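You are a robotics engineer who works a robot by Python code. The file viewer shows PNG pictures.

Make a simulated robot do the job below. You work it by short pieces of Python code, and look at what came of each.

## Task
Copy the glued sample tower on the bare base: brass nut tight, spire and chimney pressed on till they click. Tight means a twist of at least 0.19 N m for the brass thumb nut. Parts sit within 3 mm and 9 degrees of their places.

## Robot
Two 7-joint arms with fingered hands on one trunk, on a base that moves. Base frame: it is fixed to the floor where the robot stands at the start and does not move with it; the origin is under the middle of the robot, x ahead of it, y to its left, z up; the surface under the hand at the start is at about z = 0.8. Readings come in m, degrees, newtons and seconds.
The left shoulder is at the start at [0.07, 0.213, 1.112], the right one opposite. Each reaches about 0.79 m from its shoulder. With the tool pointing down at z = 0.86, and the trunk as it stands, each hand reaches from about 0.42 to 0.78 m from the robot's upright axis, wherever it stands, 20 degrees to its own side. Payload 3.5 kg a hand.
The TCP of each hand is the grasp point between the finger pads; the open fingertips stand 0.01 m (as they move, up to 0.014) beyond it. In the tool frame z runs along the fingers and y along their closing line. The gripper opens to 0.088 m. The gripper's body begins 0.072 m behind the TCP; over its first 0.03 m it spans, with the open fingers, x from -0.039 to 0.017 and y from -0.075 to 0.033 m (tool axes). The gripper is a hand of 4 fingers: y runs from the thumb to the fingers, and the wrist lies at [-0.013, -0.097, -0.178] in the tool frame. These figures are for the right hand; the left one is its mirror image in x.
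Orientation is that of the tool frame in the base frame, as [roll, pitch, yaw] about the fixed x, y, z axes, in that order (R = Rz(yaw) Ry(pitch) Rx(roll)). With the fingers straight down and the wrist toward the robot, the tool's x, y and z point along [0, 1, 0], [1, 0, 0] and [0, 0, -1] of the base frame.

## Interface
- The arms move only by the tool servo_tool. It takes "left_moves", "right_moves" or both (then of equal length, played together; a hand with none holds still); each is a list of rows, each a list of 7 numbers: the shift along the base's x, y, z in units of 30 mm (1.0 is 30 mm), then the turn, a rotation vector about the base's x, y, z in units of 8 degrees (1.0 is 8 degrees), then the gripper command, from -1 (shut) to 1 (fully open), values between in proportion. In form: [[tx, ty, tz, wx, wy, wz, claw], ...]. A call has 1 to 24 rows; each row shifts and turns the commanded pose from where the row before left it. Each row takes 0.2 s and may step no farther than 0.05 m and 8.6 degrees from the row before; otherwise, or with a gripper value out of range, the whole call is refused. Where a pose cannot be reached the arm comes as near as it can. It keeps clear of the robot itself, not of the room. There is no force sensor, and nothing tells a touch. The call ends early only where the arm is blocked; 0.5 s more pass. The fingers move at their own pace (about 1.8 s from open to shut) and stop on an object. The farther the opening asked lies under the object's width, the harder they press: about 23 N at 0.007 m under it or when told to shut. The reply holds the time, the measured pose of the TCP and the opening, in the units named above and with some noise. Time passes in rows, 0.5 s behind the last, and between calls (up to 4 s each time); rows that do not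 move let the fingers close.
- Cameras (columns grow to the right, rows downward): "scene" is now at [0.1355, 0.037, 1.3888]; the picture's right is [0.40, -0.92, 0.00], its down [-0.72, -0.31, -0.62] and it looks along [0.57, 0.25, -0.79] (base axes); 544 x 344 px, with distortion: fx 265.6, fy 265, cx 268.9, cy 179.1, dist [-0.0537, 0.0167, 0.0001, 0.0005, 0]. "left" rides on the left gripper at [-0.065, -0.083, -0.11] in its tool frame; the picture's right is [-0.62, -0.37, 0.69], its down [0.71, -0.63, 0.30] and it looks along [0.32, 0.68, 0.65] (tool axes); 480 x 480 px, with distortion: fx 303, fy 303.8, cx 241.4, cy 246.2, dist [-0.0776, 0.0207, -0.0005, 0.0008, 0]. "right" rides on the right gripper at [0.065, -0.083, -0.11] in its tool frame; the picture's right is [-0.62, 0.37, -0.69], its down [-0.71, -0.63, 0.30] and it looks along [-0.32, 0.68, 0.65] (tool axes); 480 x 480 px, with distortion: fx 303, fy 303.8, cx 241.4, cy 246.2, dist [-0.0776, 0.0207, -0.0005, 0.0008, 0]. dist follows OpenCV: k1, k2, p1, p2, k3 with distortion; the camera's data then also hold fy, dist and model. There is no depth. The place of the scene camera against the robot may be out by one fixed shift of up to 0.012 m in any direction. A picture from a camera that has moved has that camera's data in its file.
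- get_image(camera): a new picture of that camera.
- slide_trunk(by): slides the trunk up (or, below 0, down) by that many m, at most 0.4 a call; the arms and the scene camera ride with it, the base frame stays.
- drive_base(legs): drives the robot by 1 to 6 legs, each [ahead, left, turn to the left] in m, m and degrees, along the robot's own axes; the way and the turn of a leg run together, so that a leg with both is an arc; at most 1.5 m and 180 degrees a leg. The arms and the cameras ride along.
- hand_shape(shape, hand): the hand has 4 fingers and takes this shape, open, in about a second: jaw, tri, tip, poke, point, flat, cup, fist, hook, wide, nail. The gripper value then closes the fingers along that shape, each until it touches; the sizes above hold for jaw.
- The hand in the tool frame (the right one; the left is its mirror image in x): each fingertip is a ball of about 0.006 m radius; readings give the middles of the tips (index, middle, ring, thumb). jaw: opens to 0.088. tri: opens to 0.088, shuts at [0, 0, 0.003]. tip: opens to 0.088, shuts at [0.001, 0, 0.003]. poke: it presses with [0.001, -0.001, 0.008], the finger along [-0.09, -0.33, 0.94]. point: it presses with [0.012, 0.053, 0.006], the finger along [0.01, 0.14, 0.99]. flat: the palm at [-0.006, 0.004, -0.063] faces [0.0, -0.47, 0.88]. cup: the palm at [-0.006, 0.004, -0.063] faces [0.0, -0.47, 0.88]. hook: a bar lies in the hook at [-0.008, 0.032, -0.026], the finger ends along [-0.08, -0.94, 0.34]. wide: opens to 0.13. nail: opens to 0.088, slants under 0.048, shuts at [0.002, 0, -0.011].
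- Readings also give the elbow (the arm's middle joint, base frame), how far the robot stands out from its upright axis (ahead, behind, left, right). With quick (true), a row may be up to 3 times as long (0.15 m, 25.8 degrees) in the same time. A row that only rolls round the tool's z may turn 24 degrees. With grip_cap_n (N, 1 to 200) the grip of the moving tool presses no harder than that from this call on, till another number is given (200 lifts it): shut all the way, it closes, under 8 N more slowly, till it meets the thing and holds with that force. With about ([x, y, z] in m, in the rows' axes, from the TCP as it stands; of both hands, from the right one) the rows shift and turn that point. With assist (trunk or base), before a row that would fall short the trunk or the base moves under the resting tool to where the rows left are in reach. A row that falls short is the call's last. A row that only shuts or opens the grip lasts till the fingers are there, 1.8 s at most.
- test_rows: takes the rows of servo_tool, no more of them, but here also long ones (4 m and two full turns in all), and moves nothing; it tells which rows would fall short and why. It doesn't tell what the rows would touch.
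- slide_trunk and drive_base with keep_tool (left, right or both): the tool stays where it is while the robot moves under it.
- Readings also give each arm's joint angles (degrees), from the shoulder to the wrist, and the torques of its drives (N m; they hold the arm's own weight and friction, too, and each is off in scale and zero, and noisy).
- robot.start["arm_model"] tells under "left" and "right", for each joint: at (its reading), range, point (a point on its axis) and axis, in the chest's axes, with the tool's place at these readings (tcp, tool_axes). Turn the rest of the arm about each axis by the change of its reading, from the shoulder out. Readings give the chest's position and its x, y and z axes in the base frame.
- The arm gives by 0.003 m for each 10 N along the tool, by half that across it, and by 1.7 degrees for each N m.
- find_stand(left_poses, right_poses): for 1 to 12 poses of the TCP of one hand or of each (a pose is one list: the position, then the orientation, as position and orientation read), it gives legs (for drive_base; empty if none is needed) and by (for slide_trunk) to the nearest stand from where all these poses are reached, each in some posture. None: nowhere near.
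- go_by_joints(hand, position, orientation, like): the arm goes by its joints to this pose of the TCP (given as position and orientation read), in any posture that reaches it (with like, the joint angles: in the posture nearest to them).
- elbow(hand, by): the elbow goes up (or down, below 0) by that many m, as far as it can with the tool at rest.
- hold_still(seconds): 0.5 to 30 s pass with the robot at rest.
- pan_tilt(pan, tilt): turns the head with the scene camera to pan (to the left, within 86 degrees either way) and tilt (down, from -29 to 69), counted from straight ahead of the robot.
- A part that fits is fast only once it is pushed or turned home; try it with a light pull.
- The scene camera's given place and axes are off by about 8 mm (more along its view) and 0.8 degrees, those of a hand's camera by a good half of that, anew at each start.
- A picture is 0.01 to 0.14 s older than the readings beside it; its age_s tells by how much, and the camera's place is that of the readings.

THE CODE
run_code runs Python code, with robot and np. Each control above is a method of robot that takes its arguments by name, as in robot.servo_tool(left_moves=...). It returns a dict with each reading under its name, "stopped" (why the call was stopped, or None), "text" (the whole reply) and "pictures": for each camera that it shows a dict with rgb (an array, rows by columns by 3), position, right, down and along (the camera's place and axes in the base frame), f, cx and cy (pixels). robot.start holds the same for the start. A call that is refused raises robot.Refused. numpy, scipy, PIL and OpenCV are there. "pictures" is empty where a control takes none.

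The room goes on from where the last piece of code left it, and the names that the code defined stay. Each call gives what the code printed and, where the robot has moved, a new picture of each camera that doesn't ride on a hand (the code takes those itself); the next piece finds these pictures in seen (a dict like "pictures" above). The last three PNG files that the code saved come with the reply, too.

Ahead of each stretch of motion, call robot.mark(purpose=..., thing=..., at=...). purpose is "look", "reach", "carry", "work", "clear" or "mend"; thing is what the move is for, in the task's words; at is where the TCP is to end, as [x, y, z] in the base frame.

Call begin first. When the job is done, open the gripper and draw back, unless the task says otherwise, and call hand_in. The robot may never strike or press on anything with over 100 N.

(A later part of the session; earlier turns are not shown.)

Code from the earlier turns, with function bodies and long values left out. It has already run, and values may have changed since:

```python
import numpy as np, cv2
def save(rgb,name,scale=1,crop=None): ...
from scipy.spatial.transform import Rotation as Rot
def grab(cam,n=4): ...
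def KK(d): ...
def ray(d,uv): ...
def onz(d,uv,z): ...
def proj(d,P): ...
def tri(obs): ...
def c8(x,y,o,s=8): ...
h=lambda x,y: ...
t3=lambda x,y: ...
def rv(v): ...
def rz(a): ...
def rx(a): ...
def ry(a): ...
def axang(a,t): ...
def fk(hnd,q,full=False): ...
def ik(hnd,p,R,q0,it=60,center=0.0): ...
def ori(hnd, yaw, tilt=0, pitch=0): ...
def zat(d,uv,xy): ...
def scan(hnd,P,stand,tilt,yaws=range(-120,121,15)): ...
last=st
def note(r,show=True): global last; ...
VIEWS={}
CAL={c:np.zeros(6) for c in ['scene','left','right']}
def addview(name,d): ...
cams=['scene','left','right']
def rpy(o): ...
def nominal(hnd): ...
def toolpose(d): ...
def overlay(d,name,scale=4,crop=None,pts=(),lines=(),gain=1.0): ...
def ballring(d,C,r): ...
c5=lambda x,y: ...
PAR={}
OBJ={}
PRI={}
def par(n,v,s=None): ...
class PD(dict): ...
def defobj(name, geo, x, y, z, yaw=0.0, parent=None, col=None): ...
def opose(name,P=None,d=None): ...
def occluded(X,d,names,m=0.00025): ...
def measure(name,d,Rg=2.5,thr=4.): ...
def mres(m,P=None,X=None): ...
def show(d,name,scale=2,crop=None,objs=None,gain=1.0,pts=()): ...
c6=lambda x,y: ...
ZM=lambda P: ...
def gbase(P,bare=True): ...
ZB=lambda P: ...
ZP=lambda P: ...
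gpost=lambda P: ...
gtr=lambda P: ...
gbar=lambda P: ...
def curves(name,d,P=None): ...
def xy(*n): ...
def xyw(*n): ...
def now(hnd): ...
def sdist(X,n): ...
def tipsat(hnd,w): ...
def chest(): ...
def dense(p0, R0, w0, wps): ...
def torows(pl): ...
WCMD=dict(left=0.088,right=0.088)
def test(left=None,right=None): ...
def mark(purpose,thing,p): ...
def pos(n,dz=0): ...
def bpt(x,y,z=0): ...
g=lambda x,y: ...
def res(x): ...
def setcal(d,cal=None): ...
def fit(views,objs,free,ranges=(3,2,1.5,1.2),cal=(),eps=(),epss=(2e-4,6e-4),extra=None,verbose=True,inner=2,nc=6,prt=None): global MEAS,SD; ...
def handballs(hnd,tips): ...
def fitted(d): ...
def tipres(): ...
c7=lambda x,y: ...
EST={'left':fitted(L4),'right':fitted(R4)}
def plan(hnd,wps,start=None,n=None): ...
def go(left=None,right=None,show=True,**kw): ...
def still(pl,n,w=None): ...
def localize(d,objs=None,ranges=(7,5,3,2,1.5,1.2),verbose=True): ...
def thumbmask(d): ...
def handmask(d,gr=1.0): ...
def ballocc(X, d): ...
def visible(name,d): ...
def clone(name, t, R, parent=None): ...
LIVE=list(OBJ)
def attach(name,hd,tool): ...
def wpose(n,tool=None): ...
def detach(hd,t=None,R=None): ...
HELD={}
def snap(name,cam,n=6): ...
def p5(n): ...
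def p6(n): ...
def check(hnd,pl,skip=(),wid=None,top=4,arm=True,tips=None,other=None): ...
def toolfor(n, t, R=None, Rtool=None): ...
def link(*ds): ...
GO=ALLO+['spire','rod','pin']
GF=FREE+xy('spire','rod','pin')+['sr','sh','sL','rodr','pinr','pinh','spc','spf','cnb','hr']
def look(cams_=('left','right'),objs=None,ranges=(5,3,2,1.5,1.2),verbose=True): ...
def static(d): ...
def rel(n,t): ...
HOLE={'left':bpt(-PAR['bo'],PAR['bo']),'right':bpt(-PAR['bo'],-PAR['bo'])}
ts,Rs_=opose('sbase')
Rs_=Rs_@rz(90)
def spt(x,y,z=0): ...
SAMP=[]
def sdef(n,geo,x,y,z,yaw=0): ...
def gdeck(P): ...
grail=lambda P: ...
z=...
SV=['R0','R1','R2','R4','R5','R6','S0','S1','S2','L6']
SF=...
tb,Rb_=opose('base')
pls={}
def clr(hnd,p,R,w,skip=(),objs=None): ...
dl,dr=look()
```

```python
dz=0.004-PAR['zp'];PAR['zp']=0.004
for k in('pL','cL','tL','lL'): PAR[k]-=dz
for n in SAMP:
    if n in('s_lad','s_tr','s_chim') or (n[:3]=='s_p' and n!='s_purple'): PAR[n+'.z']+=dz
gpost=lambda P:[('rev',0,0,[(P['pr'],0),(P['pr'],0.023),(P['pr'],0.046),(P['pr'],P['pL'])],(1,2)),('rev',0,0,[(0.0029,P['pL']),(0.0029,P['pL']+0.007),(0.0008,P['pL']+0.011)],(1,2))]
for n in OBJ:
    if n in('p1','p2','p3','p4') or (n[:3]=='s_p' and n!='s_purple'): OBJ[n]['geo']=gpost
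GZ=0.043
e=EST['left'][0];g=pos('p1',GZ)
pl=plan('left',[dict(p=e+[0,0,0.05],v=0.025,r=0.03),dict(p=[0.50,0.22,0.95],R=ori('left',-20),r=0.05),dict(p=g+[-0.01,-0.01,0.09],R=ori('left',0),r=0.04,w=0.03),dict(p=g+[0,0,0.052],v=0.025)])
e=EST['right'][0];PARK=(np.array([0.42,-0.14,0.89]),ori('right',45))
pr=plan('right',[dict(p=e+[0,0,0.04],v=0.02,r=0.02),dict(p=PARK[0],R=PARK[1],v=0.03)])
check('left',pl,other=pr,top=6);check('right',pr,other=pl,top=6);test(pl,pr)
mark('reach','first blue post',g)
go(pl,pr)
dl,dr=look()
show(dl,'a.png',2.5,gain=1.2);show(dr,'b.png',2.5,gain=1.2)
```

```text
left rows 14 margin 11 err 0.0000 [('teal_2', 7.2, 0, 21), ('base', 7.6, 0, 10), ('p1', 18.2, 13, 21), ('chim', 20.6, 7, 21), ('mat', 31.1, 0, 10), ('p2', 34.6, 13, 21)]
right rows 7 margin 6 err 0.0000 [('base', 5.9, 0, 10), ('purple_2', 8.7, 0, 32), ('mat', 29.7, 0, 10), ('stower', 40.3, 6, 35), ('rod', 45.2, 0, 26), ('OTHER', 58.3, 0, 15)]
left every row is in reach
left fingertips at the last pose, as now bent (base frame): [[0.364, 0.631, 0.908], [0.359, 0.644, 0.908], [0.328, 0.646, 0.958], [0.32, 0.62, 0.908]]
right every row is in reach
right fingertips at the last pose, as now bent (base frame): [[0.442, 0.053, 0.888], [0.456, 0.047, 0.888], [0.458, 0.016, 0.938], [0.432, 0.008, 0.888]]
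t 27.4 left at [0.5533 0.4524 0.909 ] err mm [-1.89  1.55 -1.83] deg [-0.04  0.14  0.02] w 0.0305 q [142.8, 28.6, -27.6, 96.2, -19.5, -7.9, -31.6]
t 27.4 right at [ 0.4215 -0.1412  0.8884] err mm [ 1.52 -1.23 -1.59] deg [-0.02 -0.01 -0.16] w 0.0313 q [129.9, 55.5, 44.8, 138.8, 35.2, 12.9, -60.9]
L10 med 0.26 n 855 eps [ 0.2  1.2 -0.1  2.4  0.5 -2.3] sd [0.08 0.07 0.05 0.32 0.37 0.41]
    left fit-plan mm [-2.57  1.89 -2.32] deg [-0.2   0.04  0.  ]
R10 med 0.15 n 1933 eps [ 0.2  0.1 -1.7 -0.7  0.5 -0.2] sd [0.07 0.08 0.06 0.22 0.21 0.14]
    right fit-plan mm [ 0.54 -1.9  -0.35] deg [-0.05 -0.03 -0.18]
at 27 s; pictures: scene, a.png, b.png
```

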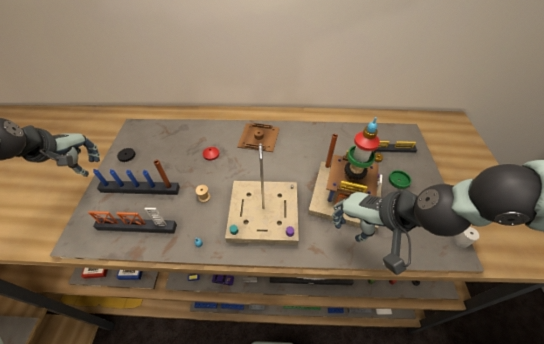

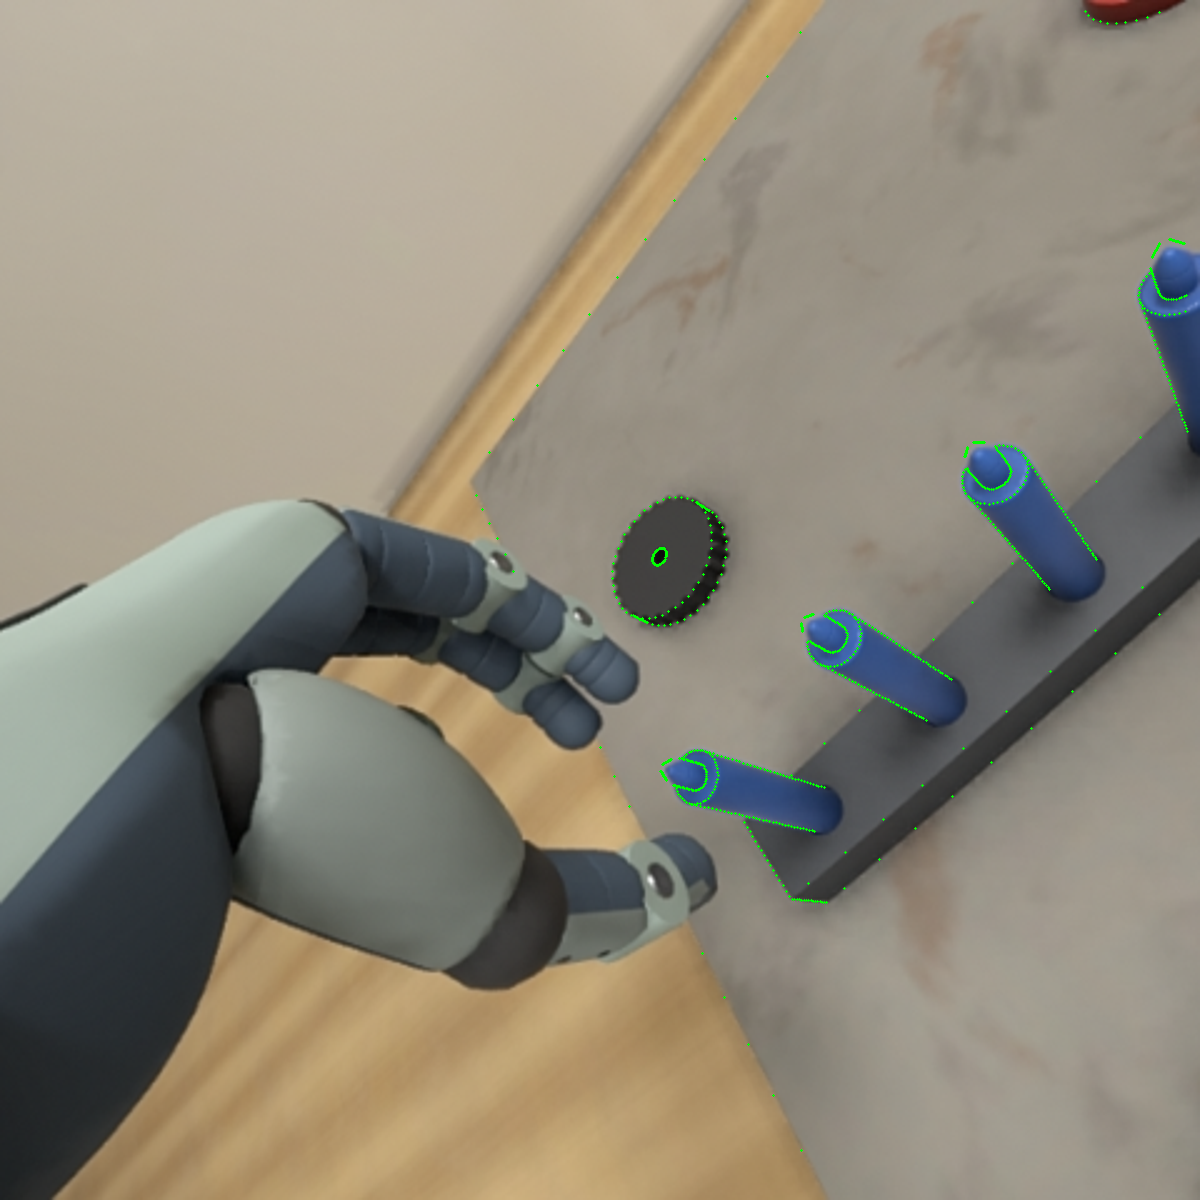

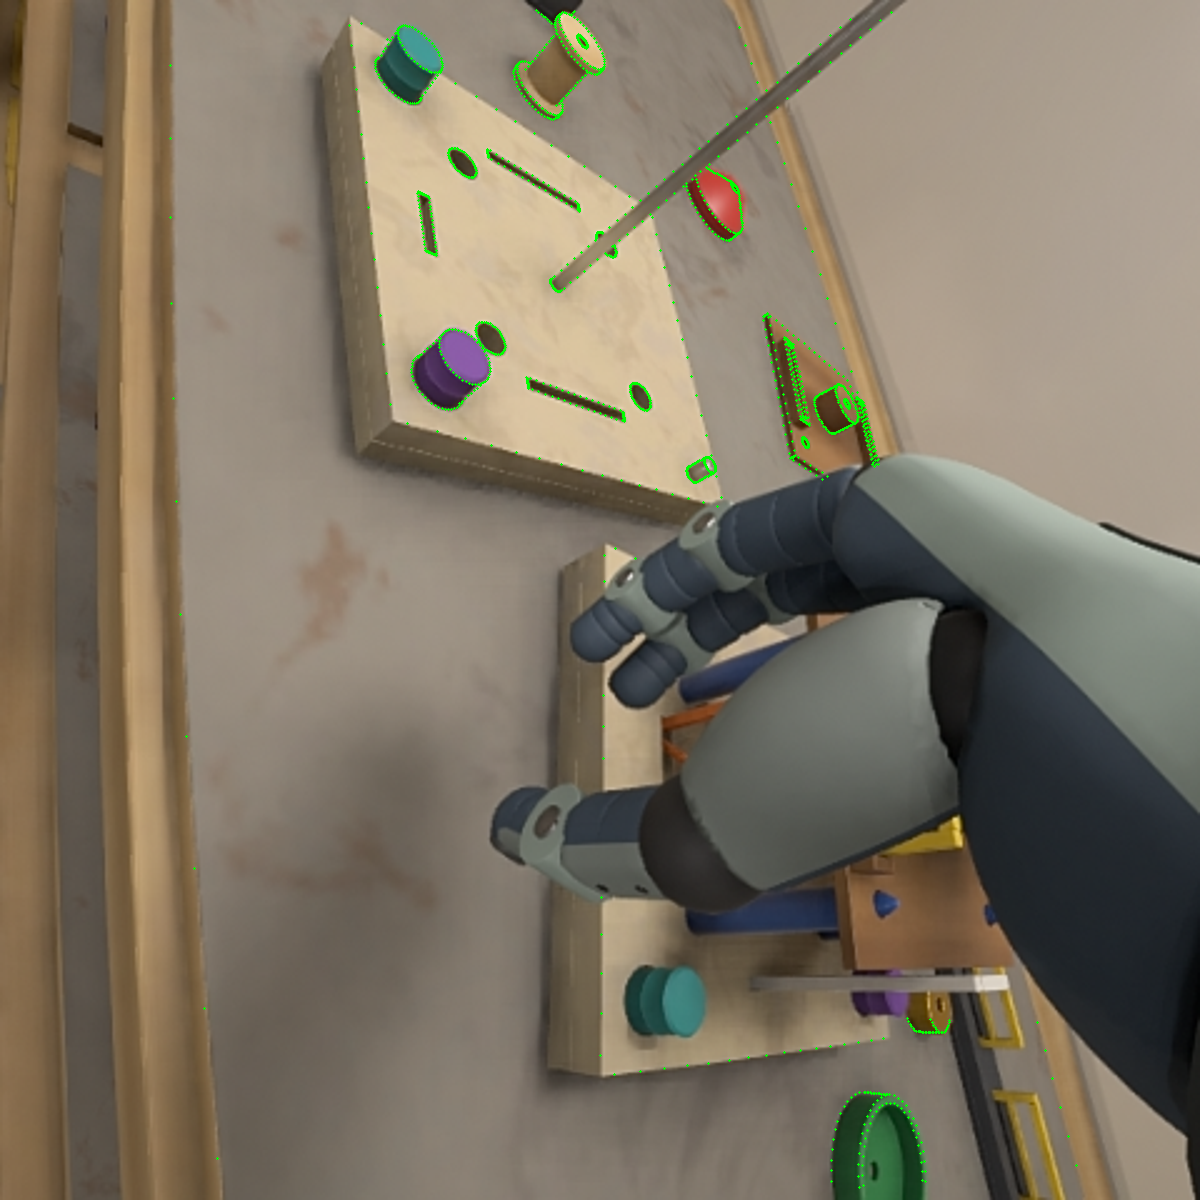

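```python
par('pg1',0.007);par('pg2',0.0105)
gpost=lambda P:[('rev',0,0,[(P['pr'],0),(P['pr'],0.023),(P['pr'],0.046),(P['pr'],P['pL'])],(1,2)),('rev',0,0,[(0.0029,P['pL']),(0.0029,P['pL']+P['pg1']),(0.001,P['pL']+P['pg2'])],(1,2))]
for n in OBJ:
    if n in('p1','p2','p3','p4') or (n[:3]=='s_p' and n!='s_purple'): OBJ[n]['geo']=gpost
for d in VIEWS.values(): d['objs']=[o for o in d['objs'] if o not in SAMP]+(['stower'] if 'stower' not in d['objs'] else [])
VS=[v for v in VIEWS if v not in('S6','L7','R7','L8','R8')]
GF=[k for k in GF if k not in('cri',)]+['pg1','pg2']
def globalfit(extra_free=(),prt=None,ranges=(2,1.5,1.2)):
    fit(VS,GO,GF+list(extra_free),ranges=ranges,cal=cams,extra=tipres,eps=VS,verbose=False)
    print('med',' '.join('%s:%.2f'%(v,np.median(np.abs(np.concatenate([m['r'] for m in MEAS if m['d'] is VIEWS[v]])))) for v in VS))
    print({k:round(PAR[k]*1e3,2) for k in (prt or ['zm','bh','bs','base.x','base.y'])},{c:np.round(CAL[c][:6]*1e3,2).tolist() for c in CAL})
globalfit(prt=['zm','bh','bs','base.x','base.y','pL','pg1','pg2','pr','gh','gr']+xy('p1','p2','p3','p4'))
EST['left']=fitted(dl);EST['right']=fitted(dr)
g=pos('p1',GZ)+ori('left',0)@[0,-0.001,0]
pl=plan('left',[dict(p=g+[0,0,0.03],R=ori('left',0),v=0.015,r=0.005),dict(p=g,w=0.024,v=0.015)]);check('left',pl)
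go(still(pl,1))
dl,=look(('left',))
p,R=EST['left'];print('post in tool',R.T@(pos('p1',GZ)-p)*1e3,last['left_fingertips'])
show(dl,'a.png',4,(150,150,480,400),gain=1.2)
```

```text
med S0:0.21 L0:0.15 R0:0.19 S1:0.20 L1:0.15 R1:0.13 L2:0.15 R2:0.17 S2:0.20 L4:0.14 R4:0.18 L5:0.12 R5:0.19 L6:0.10 R6:0.11 L9:0.11 R9:0.10 L10:0.17 R10:0.12
{'zm': np.float64(811.74), 'bh': np.float64(23.83), 'bs': np.float64(79.95), 'base.x': np.float64(498.38), 'base.y': np.float64(36.91), 'pL': np.float64(69.34), 'pg1': np.float64(5.34), 'pg2': np.float64(8.85), 'pr': np.float64(5.86), 'gh': np.float64(8.96), 'gr': np.float64(24.53), 'p1.x': np.float64(555.3), 'p1.y': np.float64(450.91), 'p2.x': np.float64(555.66), 'p2.y': np.float64(409.03), 'p3.x': np.float64(555.99), 'p3.y': np.float64(367.08), 'p4.x': np.float64(556.22), 'p4.y': np.float64(325.11)} {'scene': [0.55, 15.47, 9.86, 5.3, -12.79, -2.57], 'left': [2.88, -2.57, 3.99, -1.65, -3.89, 1.9], 'right': [-2.94, 4.48, -1.79, -1.42, 5.11, -2.76]}
left rows 5 margin 29 err 0.0000 [('p1', 6.0, 4, 21), ('rack1', 18.0, 4, 32), ('p2', 26.8, 4, 21), ('mat', 37.1, 4, 32)]
t 29.1 left at [0.5575 0.4504 0.8597] err mm [ 3.23 -0.49  0.97] deg [ 0.46 -0.2   0.13] w 0.0225 q [134.9, 30.8, -24.4, 94.7, -20.1, -1.8, -33.0]
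L11 med 0.20 n 835 eps [ 0.6  0.6 -1.1  1.3  0.9  1.1] sd [0.05 0.05 0.03 0.33 0.31 0.39]
    left fit-plan mm [ 1.98 -1.02  1.08] deg [ 0.44 -0.19  0.03]
post in tool [ 1.0114 -0.9867  1.0821] [[-0.0071, 0.0179, 0.0032], [0.0075, 0.0174, 0.0031], [0.0218, -0.0062, -0.0459], [-0.0005, -0.018, 0.0019]]
at 29 s; pictures: scene, a.png
```

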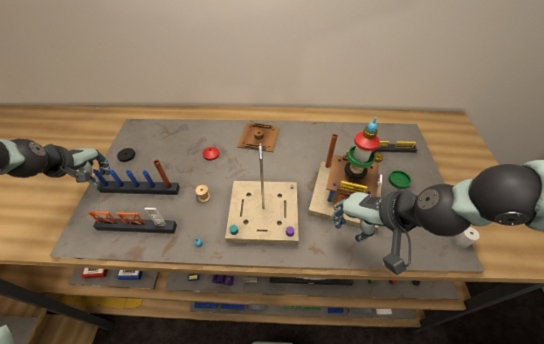

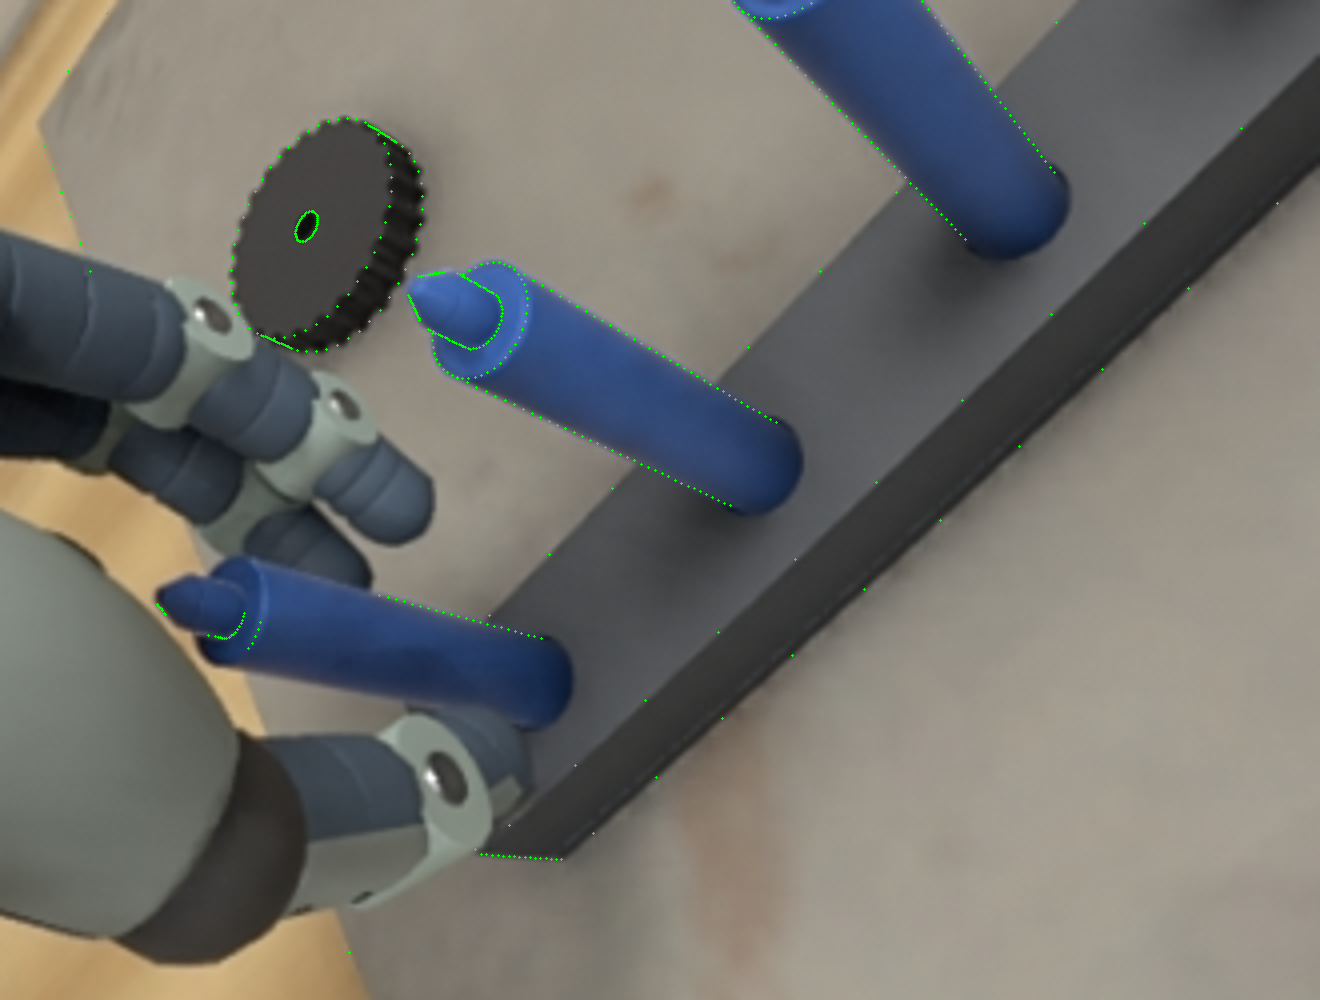

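```python
def grip(hd,t,off=(0,0.001,0),R=None,cap=10,w=None,thing=None):
    # small centring step, then shut
    R=EST[hd][1] if R is None else R;g=np.array(t)-R@np.array(off);w=WCMD[hd] if w is None else w
    pl=[(EST[hd][0],EST[hd][1],w),(g,R,w),(g,R,w),(g,R,0.0)]
    go(**{hd:pl},grip_cap_n=cap);print(last[hd+'_fingertips'])
def take(name,hd,d,zs=0.0003,free=None,ranges=(4,3,2,1.5,1.2)):
    localize(d,[o for o in static(d) if o!=name],verbose=False);EST[hd]=fitted(d);d['tool'][hd]=EST[hd]
    n=attach(name,hd,EST[hd]);d['objs']=[o for o in d['objs'] if o!=name]+[n];d.pop('maskh',None);PRI[n+'.z']=(0,zs)
    fit([d],[n],p5(n) if free is None else [n+k for k in free],ranges=ranges);PRI.pop(n+'.z');t,R=opose(n);print('in hand',np.round(t*1e3,2),'axis',np.round(np.degrees(R[:2,2]),2));return n
grip('left',pos('p1',GZ+0.001))
dl,=look(('left',),objs=[o for o in LIVE if o not in('p1','stower')]);n=take('p1','left',dl)
show(dl,'a.png',5,(150,220,340,380),gain=1.2)
```

```text
t 30.9 left at [0.5544 0.4499 0.8604] err mm [ 0.11 -0.99  0.65] deg [-0.03  0.04  0.07] w 0.0044 q [135.2, 30.9, -24.7, 95.1, -20.3, -1.7, -33.2]
[[-0.0076, 0.0043, 0.0029], [0.0072, 0.0082, 0.0024], [0.0212, -0.0059, -0.0477], [0.0, -0.0103, 0.0019]]
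L12 med 0.19 n 793 eps [-0.3  0.9  0.3  1.4 -0.2  0.5] sd [0.05 0.05 0.03 0.33 0.3  0.38]
    left fit-plan mm [ 0.05 -0.19  0.48] deg [-0.03 -0.01 -0.01]
med|r| L12:0.37/73
p1_1.x=-1.57(2.16)  p1_1.y=-0.56(1.74)  p1_1.z=0.01(0.30)  p1_1.rx=-0.22(1.41)  p1_1.ry=0.71(1.73)
in hand [-0.68 -0.79 44.46] axis [0.62 0.92]
at 31 s; pictures: scene, a.png
```

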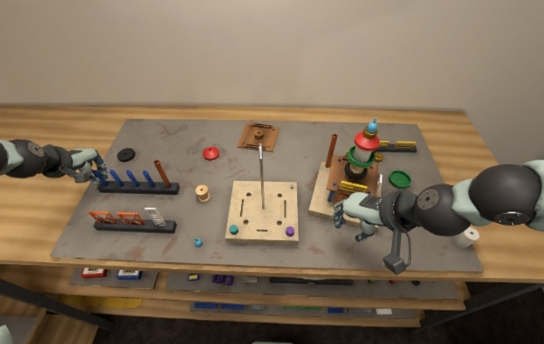

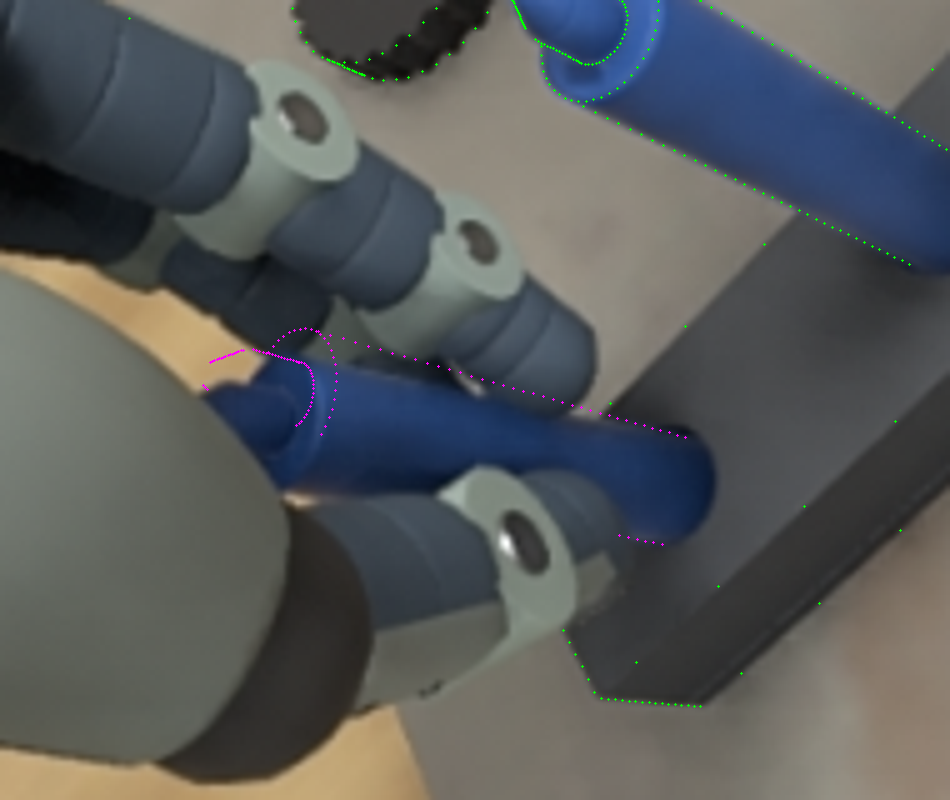

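```python
from scipy.optimize import minimize
def colmask(d,kind):
    hsv=cv2.cvtColor(np.clip(d['rgb'],0,255).astype(np.float32)/255,cv2.COLOR_RGB2HSV);H,S,V=hsv[...,0],hsv[...,1],hsv[...,2]
    h0,hw,s0=dict(blue=(222,20,0.52),orange=(20,14,0.62),yellow=(47,12,0.62),red=(2,14,0.55),green=(140,28,0.45),cyan=(198,16,0.35),brown=(27,12,0.5),brass=(38,14,0.65))[kind]
    dh=np.abs((H-h0+180)%360-180);return np.clip((hw-dh)/6+0.5,0,1)*np.clip((S-s0)/0.14+0.5,0,1)
def coarse(n,views,kind,free=('.x','.y','.rx','.ry'),step=0.002):
    keys=[n+k for k in free];x0=np.array([PAR[k] for k in keys]);sc=np.array([0.04 if k[-2:] in('rx','ry','aw') else step for k in keys]);V=[]
    for d in views:
        m=2*colmask(d,kind)-1;uv=proj(d,curves(n,d)[0]);lo=np.maximum(uv.min(0)-25,0).astype(int);hi=np.minimum(uv.max(0)+25,m.shape[::-1]).astype(int)
        if OBJ[n]['parent']==d['cam']: m[thumbmask(d)>0]=0
        if (hi-lo).min()<5: continue
        V.append((d,cv2.resize(m[lo[1]:hi[1],lo[0]:hi[0]].astype(np.float32),None,fx=3,fy=3,interpolation=cv2.INTER_LINEAR),lo))
    def f(x):
        for k,v in zip(keys,x0+x*sc): PAR[k]=v
        s=0
        for d,m,lo in V:
            uv=(proj(d,curves(n,d)[0])-lo+0.5)*3-0.5;M=np.zeros(m.shape,np.uint8);cv2.fillConvexPoly(M,cv2.convexHull(np.round(uv*16).astype(np.int32)),1,shift=4);s-=m[M>0].sum()/9
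        return s+3*(x@x)
    x=np.zeros(len(keys))
    for rep in range(2): x=minimize(f,x,method='Nelder-Mead',options=dict(initial_simplex=np.vstack([x,x+np.eye(len(keys))*(0.7 if rep==0 else -0.4)]),xatol=0.02,fatol=0.3,maxfev=300)).x
    f(x)
def inhand(n):
    t,R=opose(n);u=(0.003-t[2])/R[2,2];print(n,'origin in hand',np.round(t*1e3,2),'axis at tips',np.round((t+u*R[:,2])[:2]*1e3,2),'lean',np.round(np.degrees(R[:2,2]),2))
for k in p5(n): PAR[k]=0
PAR[n+'.rx']=-0.04;PRI[n+'.x']=(0,0.0005);PRI[n+'.y']=(0,0.0005);PRI[n+'.z']=(0,0.0003)
coarse(n,[dl],'blue',('.rx','.ry'));fit([dl],[n],p5(n),ranges=(2,1.5,1.2));inhand(n)
for k in p5(n): PRI.pop(k,None)
show(dl,'a.png',5,(150,220,340,380),gain=1.2)
H=bpt(PAR['ph'],-PAR['ph']);a,Ra=toolfor(n,H+[0,0,0.008],Rtool=ori('left',-110));e=EST['left'][0]
pl=plan('left',[dict(p=e+[0,0,0.02],v=0.012,r=0.002),dict(p=e+[0,0,0.055],v=0.03,r=0.025),dict(p=[0.635,0.36,0.93],R=ori('left',-25),r=0.05),dict(p=[0.61,0.12,0.93],R=ori('left',-90),r=0.05),dict(p=a+[0.012,0.005,0.03],R=Ra,r=0.025,v=0.035),dict(p=a,v=0.015)])
check('left',pl,top=7,skip=('rack1',));test(pl)
```

```text
med|r| L12:0.31/99
p1_1.x=0.23(0.37)  p1_1.y=-0.04(0.34)  p1_1.z=0.11(0.29)  p1_1.rx=-1.67(0.36)  p1_1.ry=-1.52(0.38)
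p1_1 origin in hand [-0.16  1.01 44.37] axis at tips [1.34 0.06] lean [ 2.07 -1.32]
left rows 21 margin 16 err 0.0000 [('base', 8.0, 20, 'part'), ('mat', 15.0, 1, 'part'), ('p2', 16.0, 3, 'part'), ('rod', 21.1, 20, 47), ('pin', 28.6, 20, 'part'), ('p3', 43.6, 4, 'part'), ('chim', 46.1, 9, 4)]
left every row is in reach
left fingertips at the last pose, as now bent (base frame): [[0.49, 0.199, 0.885], [0.504, 0.196, 0.886], [0.515, 0.21, 0.937], [0.496, 0.214, 0.887]]
at 31 s; pictures: scene, a.png
```

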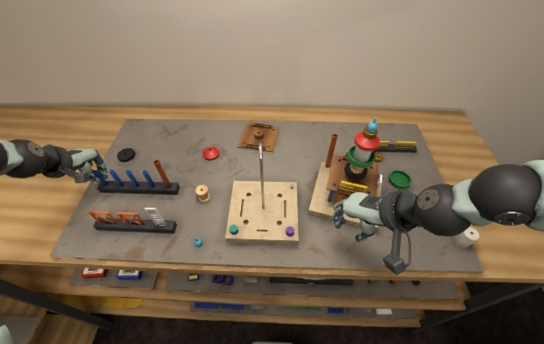

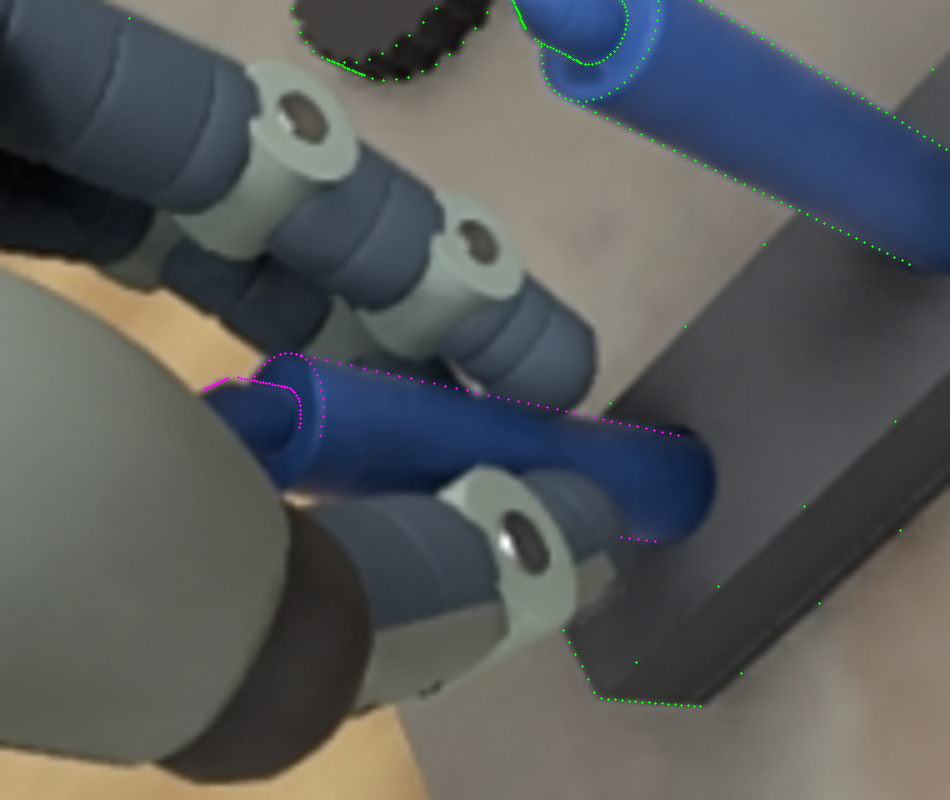

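```python
def liftout(hd,n,t,up=0.02):
    a,Ra=toolfor(n,t,Rtool=EST[hd][1]);return [dict(p=a+[0,0,0.003],R=Ra,v=0.004,r=0.001),dict(p=a+[0,0,up],v=0.012,r=0.002)],a
wp,e=liftout('left',n,pos('p1'))
pl=plan('left',wp+[dict(p=e+[0,0,0.055],v=0.03,r=0.025),dict(p=[0.635,0.36,0.93],R=ori('left',-25),r=0.05),dict(p=[0.61,0.12,0.93],R=ori('left',-90),r=0.05),dict(p=a+[0.012,0.005,0.03],R=Ra,r=0.025,v=0.035),dict(p=a,v=0.015)])
check('left',pl,top=5,skip=('rack1',))
mark('carry','first blue post',a)
go(still(pl,1))
def measure_held(hd,kind,target,free=None,cams_=('left','right'),img=True,cfree=('.x','.y','.rx','.ry')):
    n=HELD[hd];ds=look(cams_)
    if kind: coarse(n,ds,kind,cfree)
    fit(ds,[n],p5(n) if free is None else [n+k for k in free],ranges=(2.5,2,1.5,1.2,1.2));inhand(n);r=rel(n,target);print(last[hd+'_fingertips'])
    if img:
        for d,nm in zip(ds,('a.png','b.png','c.png')):
            uv=proj(d,curves(n,d)[0]);c=(uv.min(0)+uv.max(0))/2;s=max(70,(uv.max(0)-uv.min(0)).max()/2+25);show(d,nm,450/s,(c[0]-s,c[1]-s,c[0]+s,c[1]+s),gain=1.25)
    return ds
ds=measure_held('left','blue',H)
```

```text
left rows 22 margin 16 err 0.0000 [('base', 8.0, 21, 'part'), ('mat', 9.4, 1, 'part'), ('p2', 16.0, 4, 'part'), ('rod', 21.1, 21, 47), ('pin', 28.6, 21, 'part')]
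t 36.5 left at [ 0.5361 -0.0018  0.8877] err mm [ 0.91 -1.5  -0.26] deg [0.16 0.14 0.18] w 0.0042 q [120.3, -8.6, 2.7, 73.0, -51.6, -39.4, -65.2]
L13 med 0.18 n 644 eps [ 0.3  0.4 -0.2 -1.2  2.5  0.1] sd [0.06 0.04 0.05 0.23 0.3  0.21]
    left fit-plan mm [ 1.1  -0.75 -0.78] deg [0.32 0.15 0.18]
R13 med 0.12 n 1785 eps [0.1 1.8 0.9 0.8 1.  0.9] sd [0.07 0.08 0.05 0.22 0.23 0.14]
    right fit-plan mm [ 0.34 -1.32 -0.32] deg [0.09 0.01 0.01]
med|r| L13:0.39/125 R13:0.60/30
p1_1.x=8.32(0.20)  p1_1.y=9.97(0.17)  p1_1.z=-2.63(0.64)  p1_1.rx=4.53(0.41)  p1_1.ry=-2.52(0.53)
p1_1 origin in hand [ 9.83  9.1  47.21] axis at tips [6.64 7.31] lean [-4.12 -2.32]
p1_1 rel mm [  7.75 -11.46   4.48] tilt [-5.33  2.73] yaw -109.98
[[-0.0076, 0.0043, 0.0029], [0.0078, 0.0076, 0.0033], [0.0202, -0.0045, -0.0546], [-0.0004, -0.0089, 0.0024]]
at 37 s; pictures: scene, a.png, b.png
```

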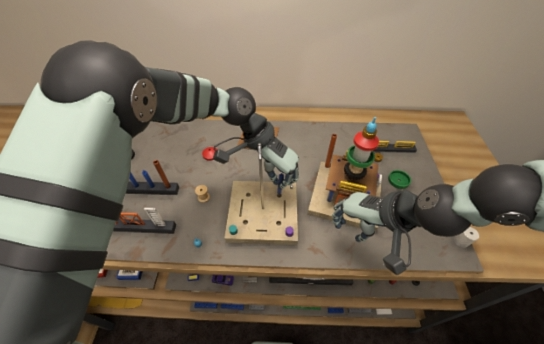

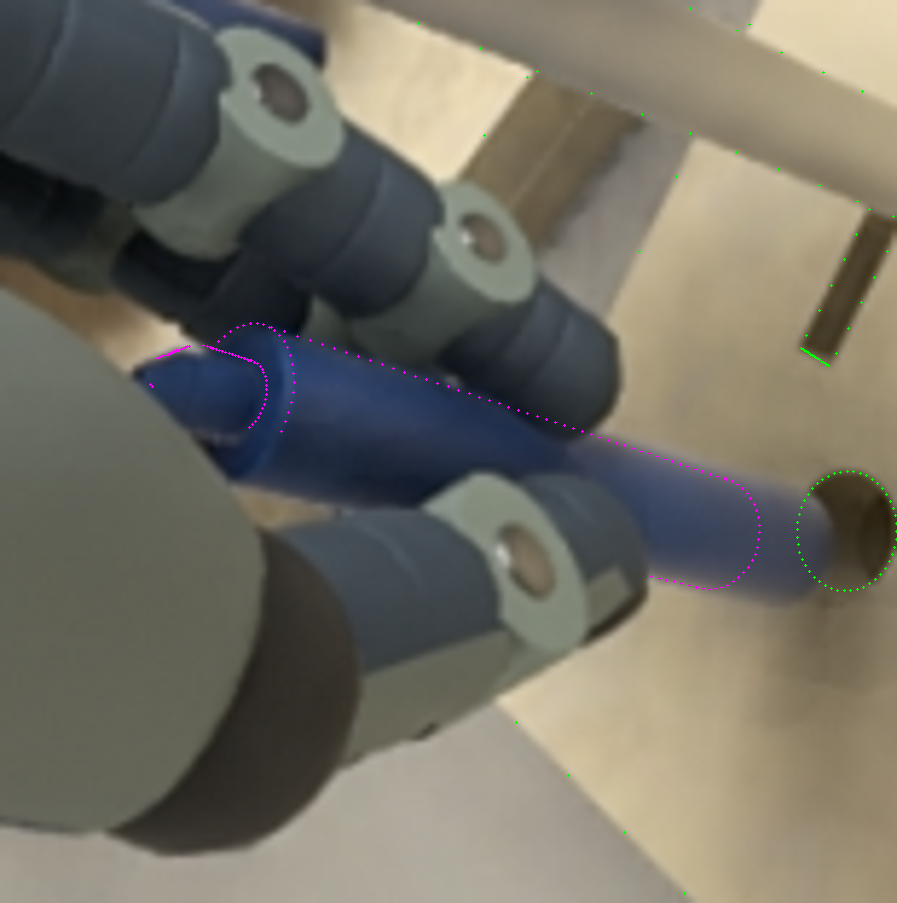

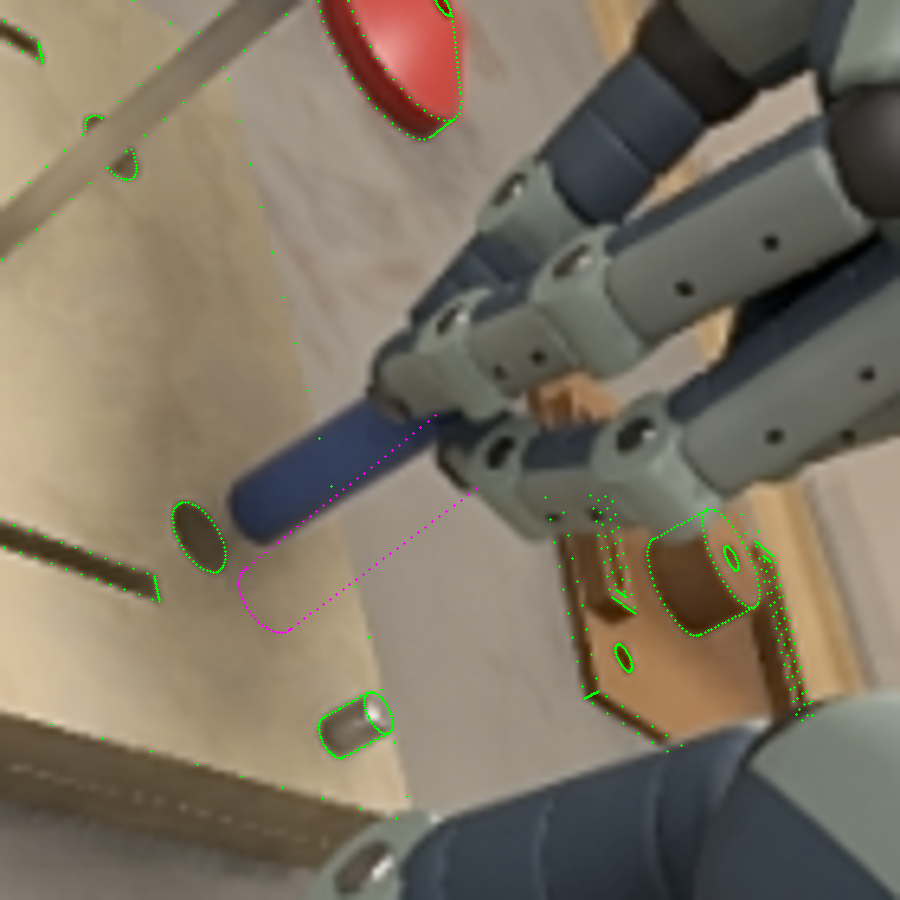

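```python
import itertools
def search(n,views,ang=7,lin=0.002,dz=0.0,yaw=0,N=6000,seed=0):
    # random search of the pose about the grip point, scored by edge strength
    o=OBJ[n];t,R=opose(n);c=R.T@(np.array([0,0,0.003])-t) if o['parent'] else np.array(o.get('piv',(0,0,0.)));S=[]
    for d in views:
        idx,uv,tg,sp=visible(n,d)
        if len(idx)<3: continue
        tw,Rw=opose(n,None,d);Xo=(curves(n,d)[0][idx]-tw)@Rw;im=cv2.GaussianBlur(d['rgb'],(0,0),0.9)
        S.append((d,tw,Rw,Xo,np.c_[-tg[:,1],tg[:,0]],np.minimum(1,sp/2.5),cv2.Sobel(im,cv2.CV_32F,1,0)/8,cv2.Sobel(im,cv2.CV_32F,0,1)/8))
    rng=np.random.default_rng(seed);sc=np.r_[lin,lin,dz,np.radians([ang,ang,yaw])];x=np.zeros(6)
    for rep,(k,M) in enumerate([(1,N),(0.3,N//3),(0.1,N//6)]):
        Z=x+k*sc*rng.uniform(-1,1,(M,6));Z[0]=x;Q=Rot.from_rotvec(Z[:,3:]).as_matrix();s=np.zeros(M)
        for d,tw,Rw,Xo,nn,w,gx,gy in S:
            Y=np.einsum('mij,nj->mni',Q,Xo-c)+c+Z[:,None,:3];uv=proj(d,Y.reshape(-1,3)@Rw.T+tw).reshape(M,-1,2).astype(np.float32)
            g=cv2.remap(gx,uv[...,0],uv[...,1],cv2.INTER_LINEAR)*nn[None,:,:1]+cv2.remap(gy,uv[...,0],uv[...,1],cv2.INTER_LINEAR)*nn[None,:,1:]
            s+=(np.sqrt(np.minimum(np.linalg.norm(g,axis=2),30))*w).sum(1)
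        s*=1-0.02*((Z/np.maximum(sc,1e-9))**2).sum(1);x=Z[s.argmax()]
    Q=rv(x[3:]);setpose(n,t+R@(c-Q@c+x[:3]),R@Q)
def setpose(n,t,R):
    OBJ[n]['p0']=np.array(t,float);OBJ[n]['R0']=R
    for k in p6(n): PAR[k]=0.
def pics(n,ds,gain=1.25,mins=60):
    for d,nm in zip(ds,('a.png','b.png','c.png')):
        uv=proj(d,curves(n,d)[0]);c=(uv.min(0)+uv.max(0))/2;s=max(mins,(uv.max(0)-uv.min(0)).max()/2+18);show(d,nm,380/s,(c[0]-s,c[1]-s,c[0]+s,c[1]+s),gain=gain)
def refit(hd,ds,target,free=None,img=True,**kw):
    n=HELD[hd];search(n,ds,**kw)
    fit(ds,[n],p5(n) if free is None else [n+k for k in free],ranges=(2,1.5,1.2,1.2));inhand(n);r=rel(n,target);print(last[hd+'_fingertips'])
    if img: pics(n,ds)
def measure_held(hd,target,free=None,cams_=('left','right'),img=True,**kw):
    ds=look(cams_);refit(hd,ds,target,free,img,**kw);return ds
for k in p5(n): PAR[k]=0
PAR[n+'.rx']=np.radians(-1.67);PAR[n+'.ry']=np.radians(-1.52)
refit('left',ds,H)
```

```text
med|r| L13:0.28/141 R13:0.24/74
p1_1.x=-0.25(0.10)  p1_1.y=-0.49(0.08)  p1_1.z=1.55(0.15)  p1_1.rx=-0.52(0.12)  p1_1.ry=0.36(0.15)
p1_1 origin in hand [ 1.51 -0.14 42.88] axis at tips [1.38 0.72] lean [-0.18  1.23]
p1_1 rel mm [ 2.89 -0.01  8.8 ] tilt [-2.83 -1.95] yaw -109.77
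[[-0.0076, 0.0043, 0.0029], [0.0078, 0.0076, 0.0033], [0.0202, -0.0045, -0.0546], [-0.0004, -0.0089, 0.0024]]
at 37 s; pictures: a.png, b.png
```

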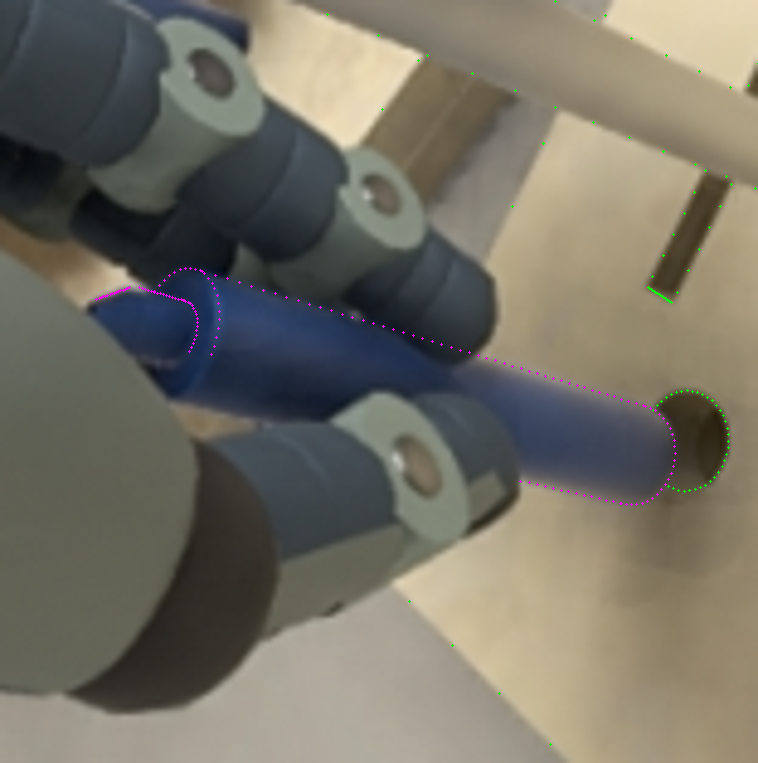

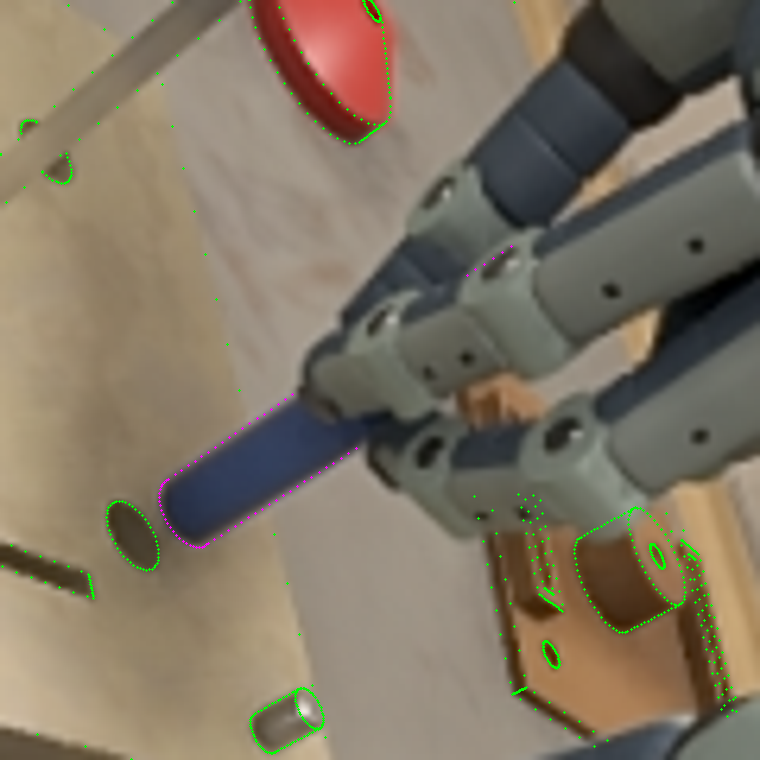

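```python
pl0=PAR['pL'];fit(ds,[n],p5(n)+['pL'],ranges=(1.5,1.2,1.2));rel(n,H)
dL=PAR['pL']-pl0;PAR['zp']-=dL;print(PAR['zp'],PAR['pL'])
def approach(hd,t,Rpart=None,v=0.004,straight=True,settle=1,n=None):
    nme=HELD[hd]
    if Rpart is not None: a,Ra=toolfor(nme,t,R=Rpart)
    elif straight: a,Ra=toolfor(nme,t,Rtool=EST[hd][1])
    else: Ra=EST[hd][1];a=np.array(t)-Ra@opose(nme)[0]
    d=np.linalg.norm(a-EST[hd][0]);pl=plan(hd,[dict(p=a,R=Ra,v=v,a=3.)],n=n or max(2,int(np.ceil(d/v))));go(**{hd:still(pl,settle)})
approach('left',H+[0,0,0.002])
ds=measure_held('left',H,ang=2,lin=0.001)
```

```text
med|r| L13:0.28/140 R13:0.23/72
p1_1.x=-0.24(0.10)  p1_1.y=-0.59(0.08)  p1_1.z=1.73(0.18)  p1_1.rx=-0.78(0.15)  p1_1.ry=0.42(0.20)  pL=69.59(0.29)
p1_1 rel mm [2.78 0.02 8.97] tilt [-2.61 -2.09] yaw -109.77
0.0037492871827377004 0.06959397937504135
t 37.3 left at [ 0.5351 -0.0016  0.8832] err mm [-0.4  -2.09  2.92] deg [-0.16 -0.02 -0.29] w 0.0042 q [117.1, -6.2, 4.4, 70.1, -53.0, -42.0, -64.3]
L14 med 0.17 n 663 eps [ 1.9  1.1 -1.2 -3.5  2.6  1.9] sd [0.06 0.04 0.05 0.24 0.29 0.21]
    left fit-plan mm [-0.12  0.65  1.66] deg [ 0.07 -0.16 -0.26]
R14 med 0.12 n 1764 eps [0.3 1.5 1.  0.6 1.  0.9] sd [0.07 0.08 0.05 0.22 0.23 0.14]
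    right fit-plan mm [ 0.2   0.38 -0.01] deg [-0.03  0.01 -0.  ]
med|r| L14:0.34/146 R14:0.29/72
p1_1.x=0.05(0.11)  p1_1.y=-0.14(0.09)  p1_1.z=-0.01(0.17)  p1_1.rx=0.00(0.14)  p1_1.ry=-0.11(0.18)
p1_1 origin in hand [ 1.54 -0.08 42.71] axis at tips [1.53 0.82] lean [-0.02  1.3 ]
p1_1 rel mm [0.11 0.59 3.65] tilt [-0.26 -0.04] yaw -110.08
[[-0.0076, 0.0043, 0.0029], [0.0078, 0.0076, 0.0033], [0.0202, -0.0045, -0.0546], [-0.0004, -0.0089, 0.0024]]
at 37 s; pictures: scene, a.png, b.png
```

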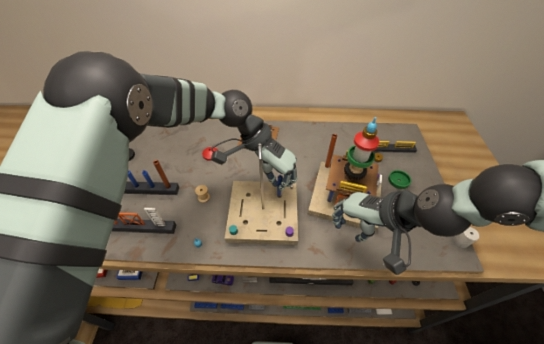

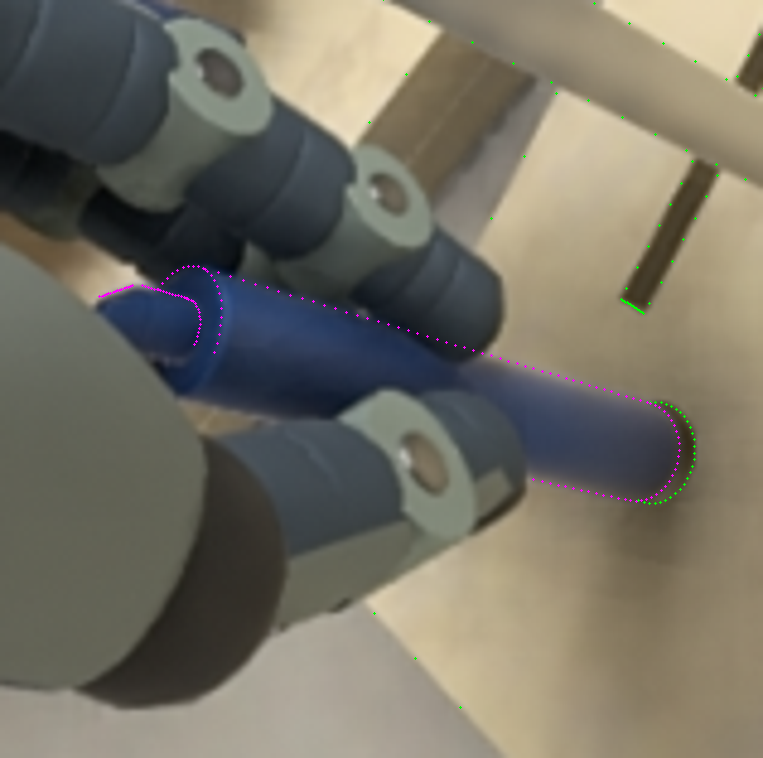

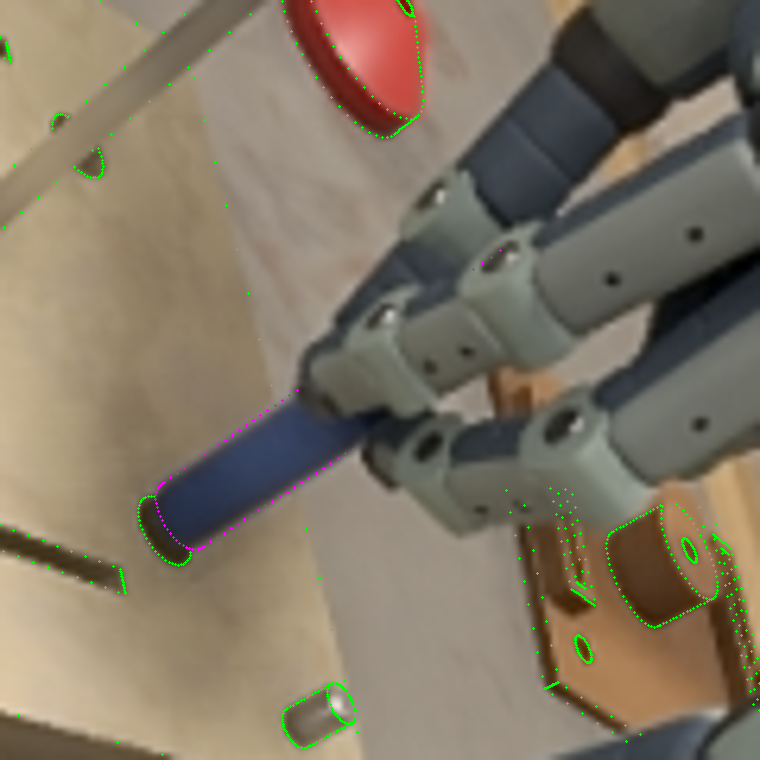

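```python
def descend(hd,t,zs,Ra=None,w=0.0):
    nme=HELD[hd];Ra=EST[hd][1] if Ra is None else Ra;a=np.array(t)-Ra@opose(nme)[0]
    go(**{hd:[(EST[hd][0],EST[hd][1],w)]+[(a+[0,0,z],Ra,w) for z in zs]})
descend('left',H,(0.0018,0.0005,-0.001,-0.003))
ds=measure_held('left',H,ang=3,lin=0.001,dz=0.002)
```

```text
t 38.6 left at [ 0.5374 -0.0013  0.8766] err mm [ 2.21 -1.84  1.28] deg [-0.23  0.02 -0.11] w 0.0042 q [116.2, -6.3, 4.2, 69.6, -52.7, -41.7, -64.8]
L15 med 0.20 n 653 eps [ 2.  -0.7 -0.7 -0.1  2.2  0.2] sd [0.06 0.04 0.05 0.27 0.29 0.22]
    left fit-plan mm [ 0.5  -0.26  0.38] deg [-0.11  0.05 -0.15]
R15 med 0.12 n 1737 eps [0.2 1.7 0.8 0.9 0.8 1. ] sd [0.07 0.08 0.05 0.22 0.23 0.14]
    right fit-plan mm [-0.04 -0.32  0.28] deg [0.02 0.   0.01]
med|r| L15:0.19/113 R15:0.32/40
p1_1.x=-0.92(0.17)  p1_1.y=-0.09(0.12)  p1_1.z=-0.78(0.29)  p1_1.rx=-0.29(0.25)  p1_1.ry=1.35(0.34)
p1_1 origin in hand [ 1.68 -1.17 43.54] axis at tips [1.94 0.96] lean [0.37 3.01]
p1_1 rel mm [ 0.97  0.62 -3.47] tilt [-0.43 -1.67] yaw -110.23
[[-0.0076, 0.0043, 0.0029], [0.0078, 0.0076, 0.0033], [0.0202, -0.0045, -0.0546], [-0.0004, -0.0089, 0.0024]]
at 39 s; pictures: scene, a.png, b.png
```

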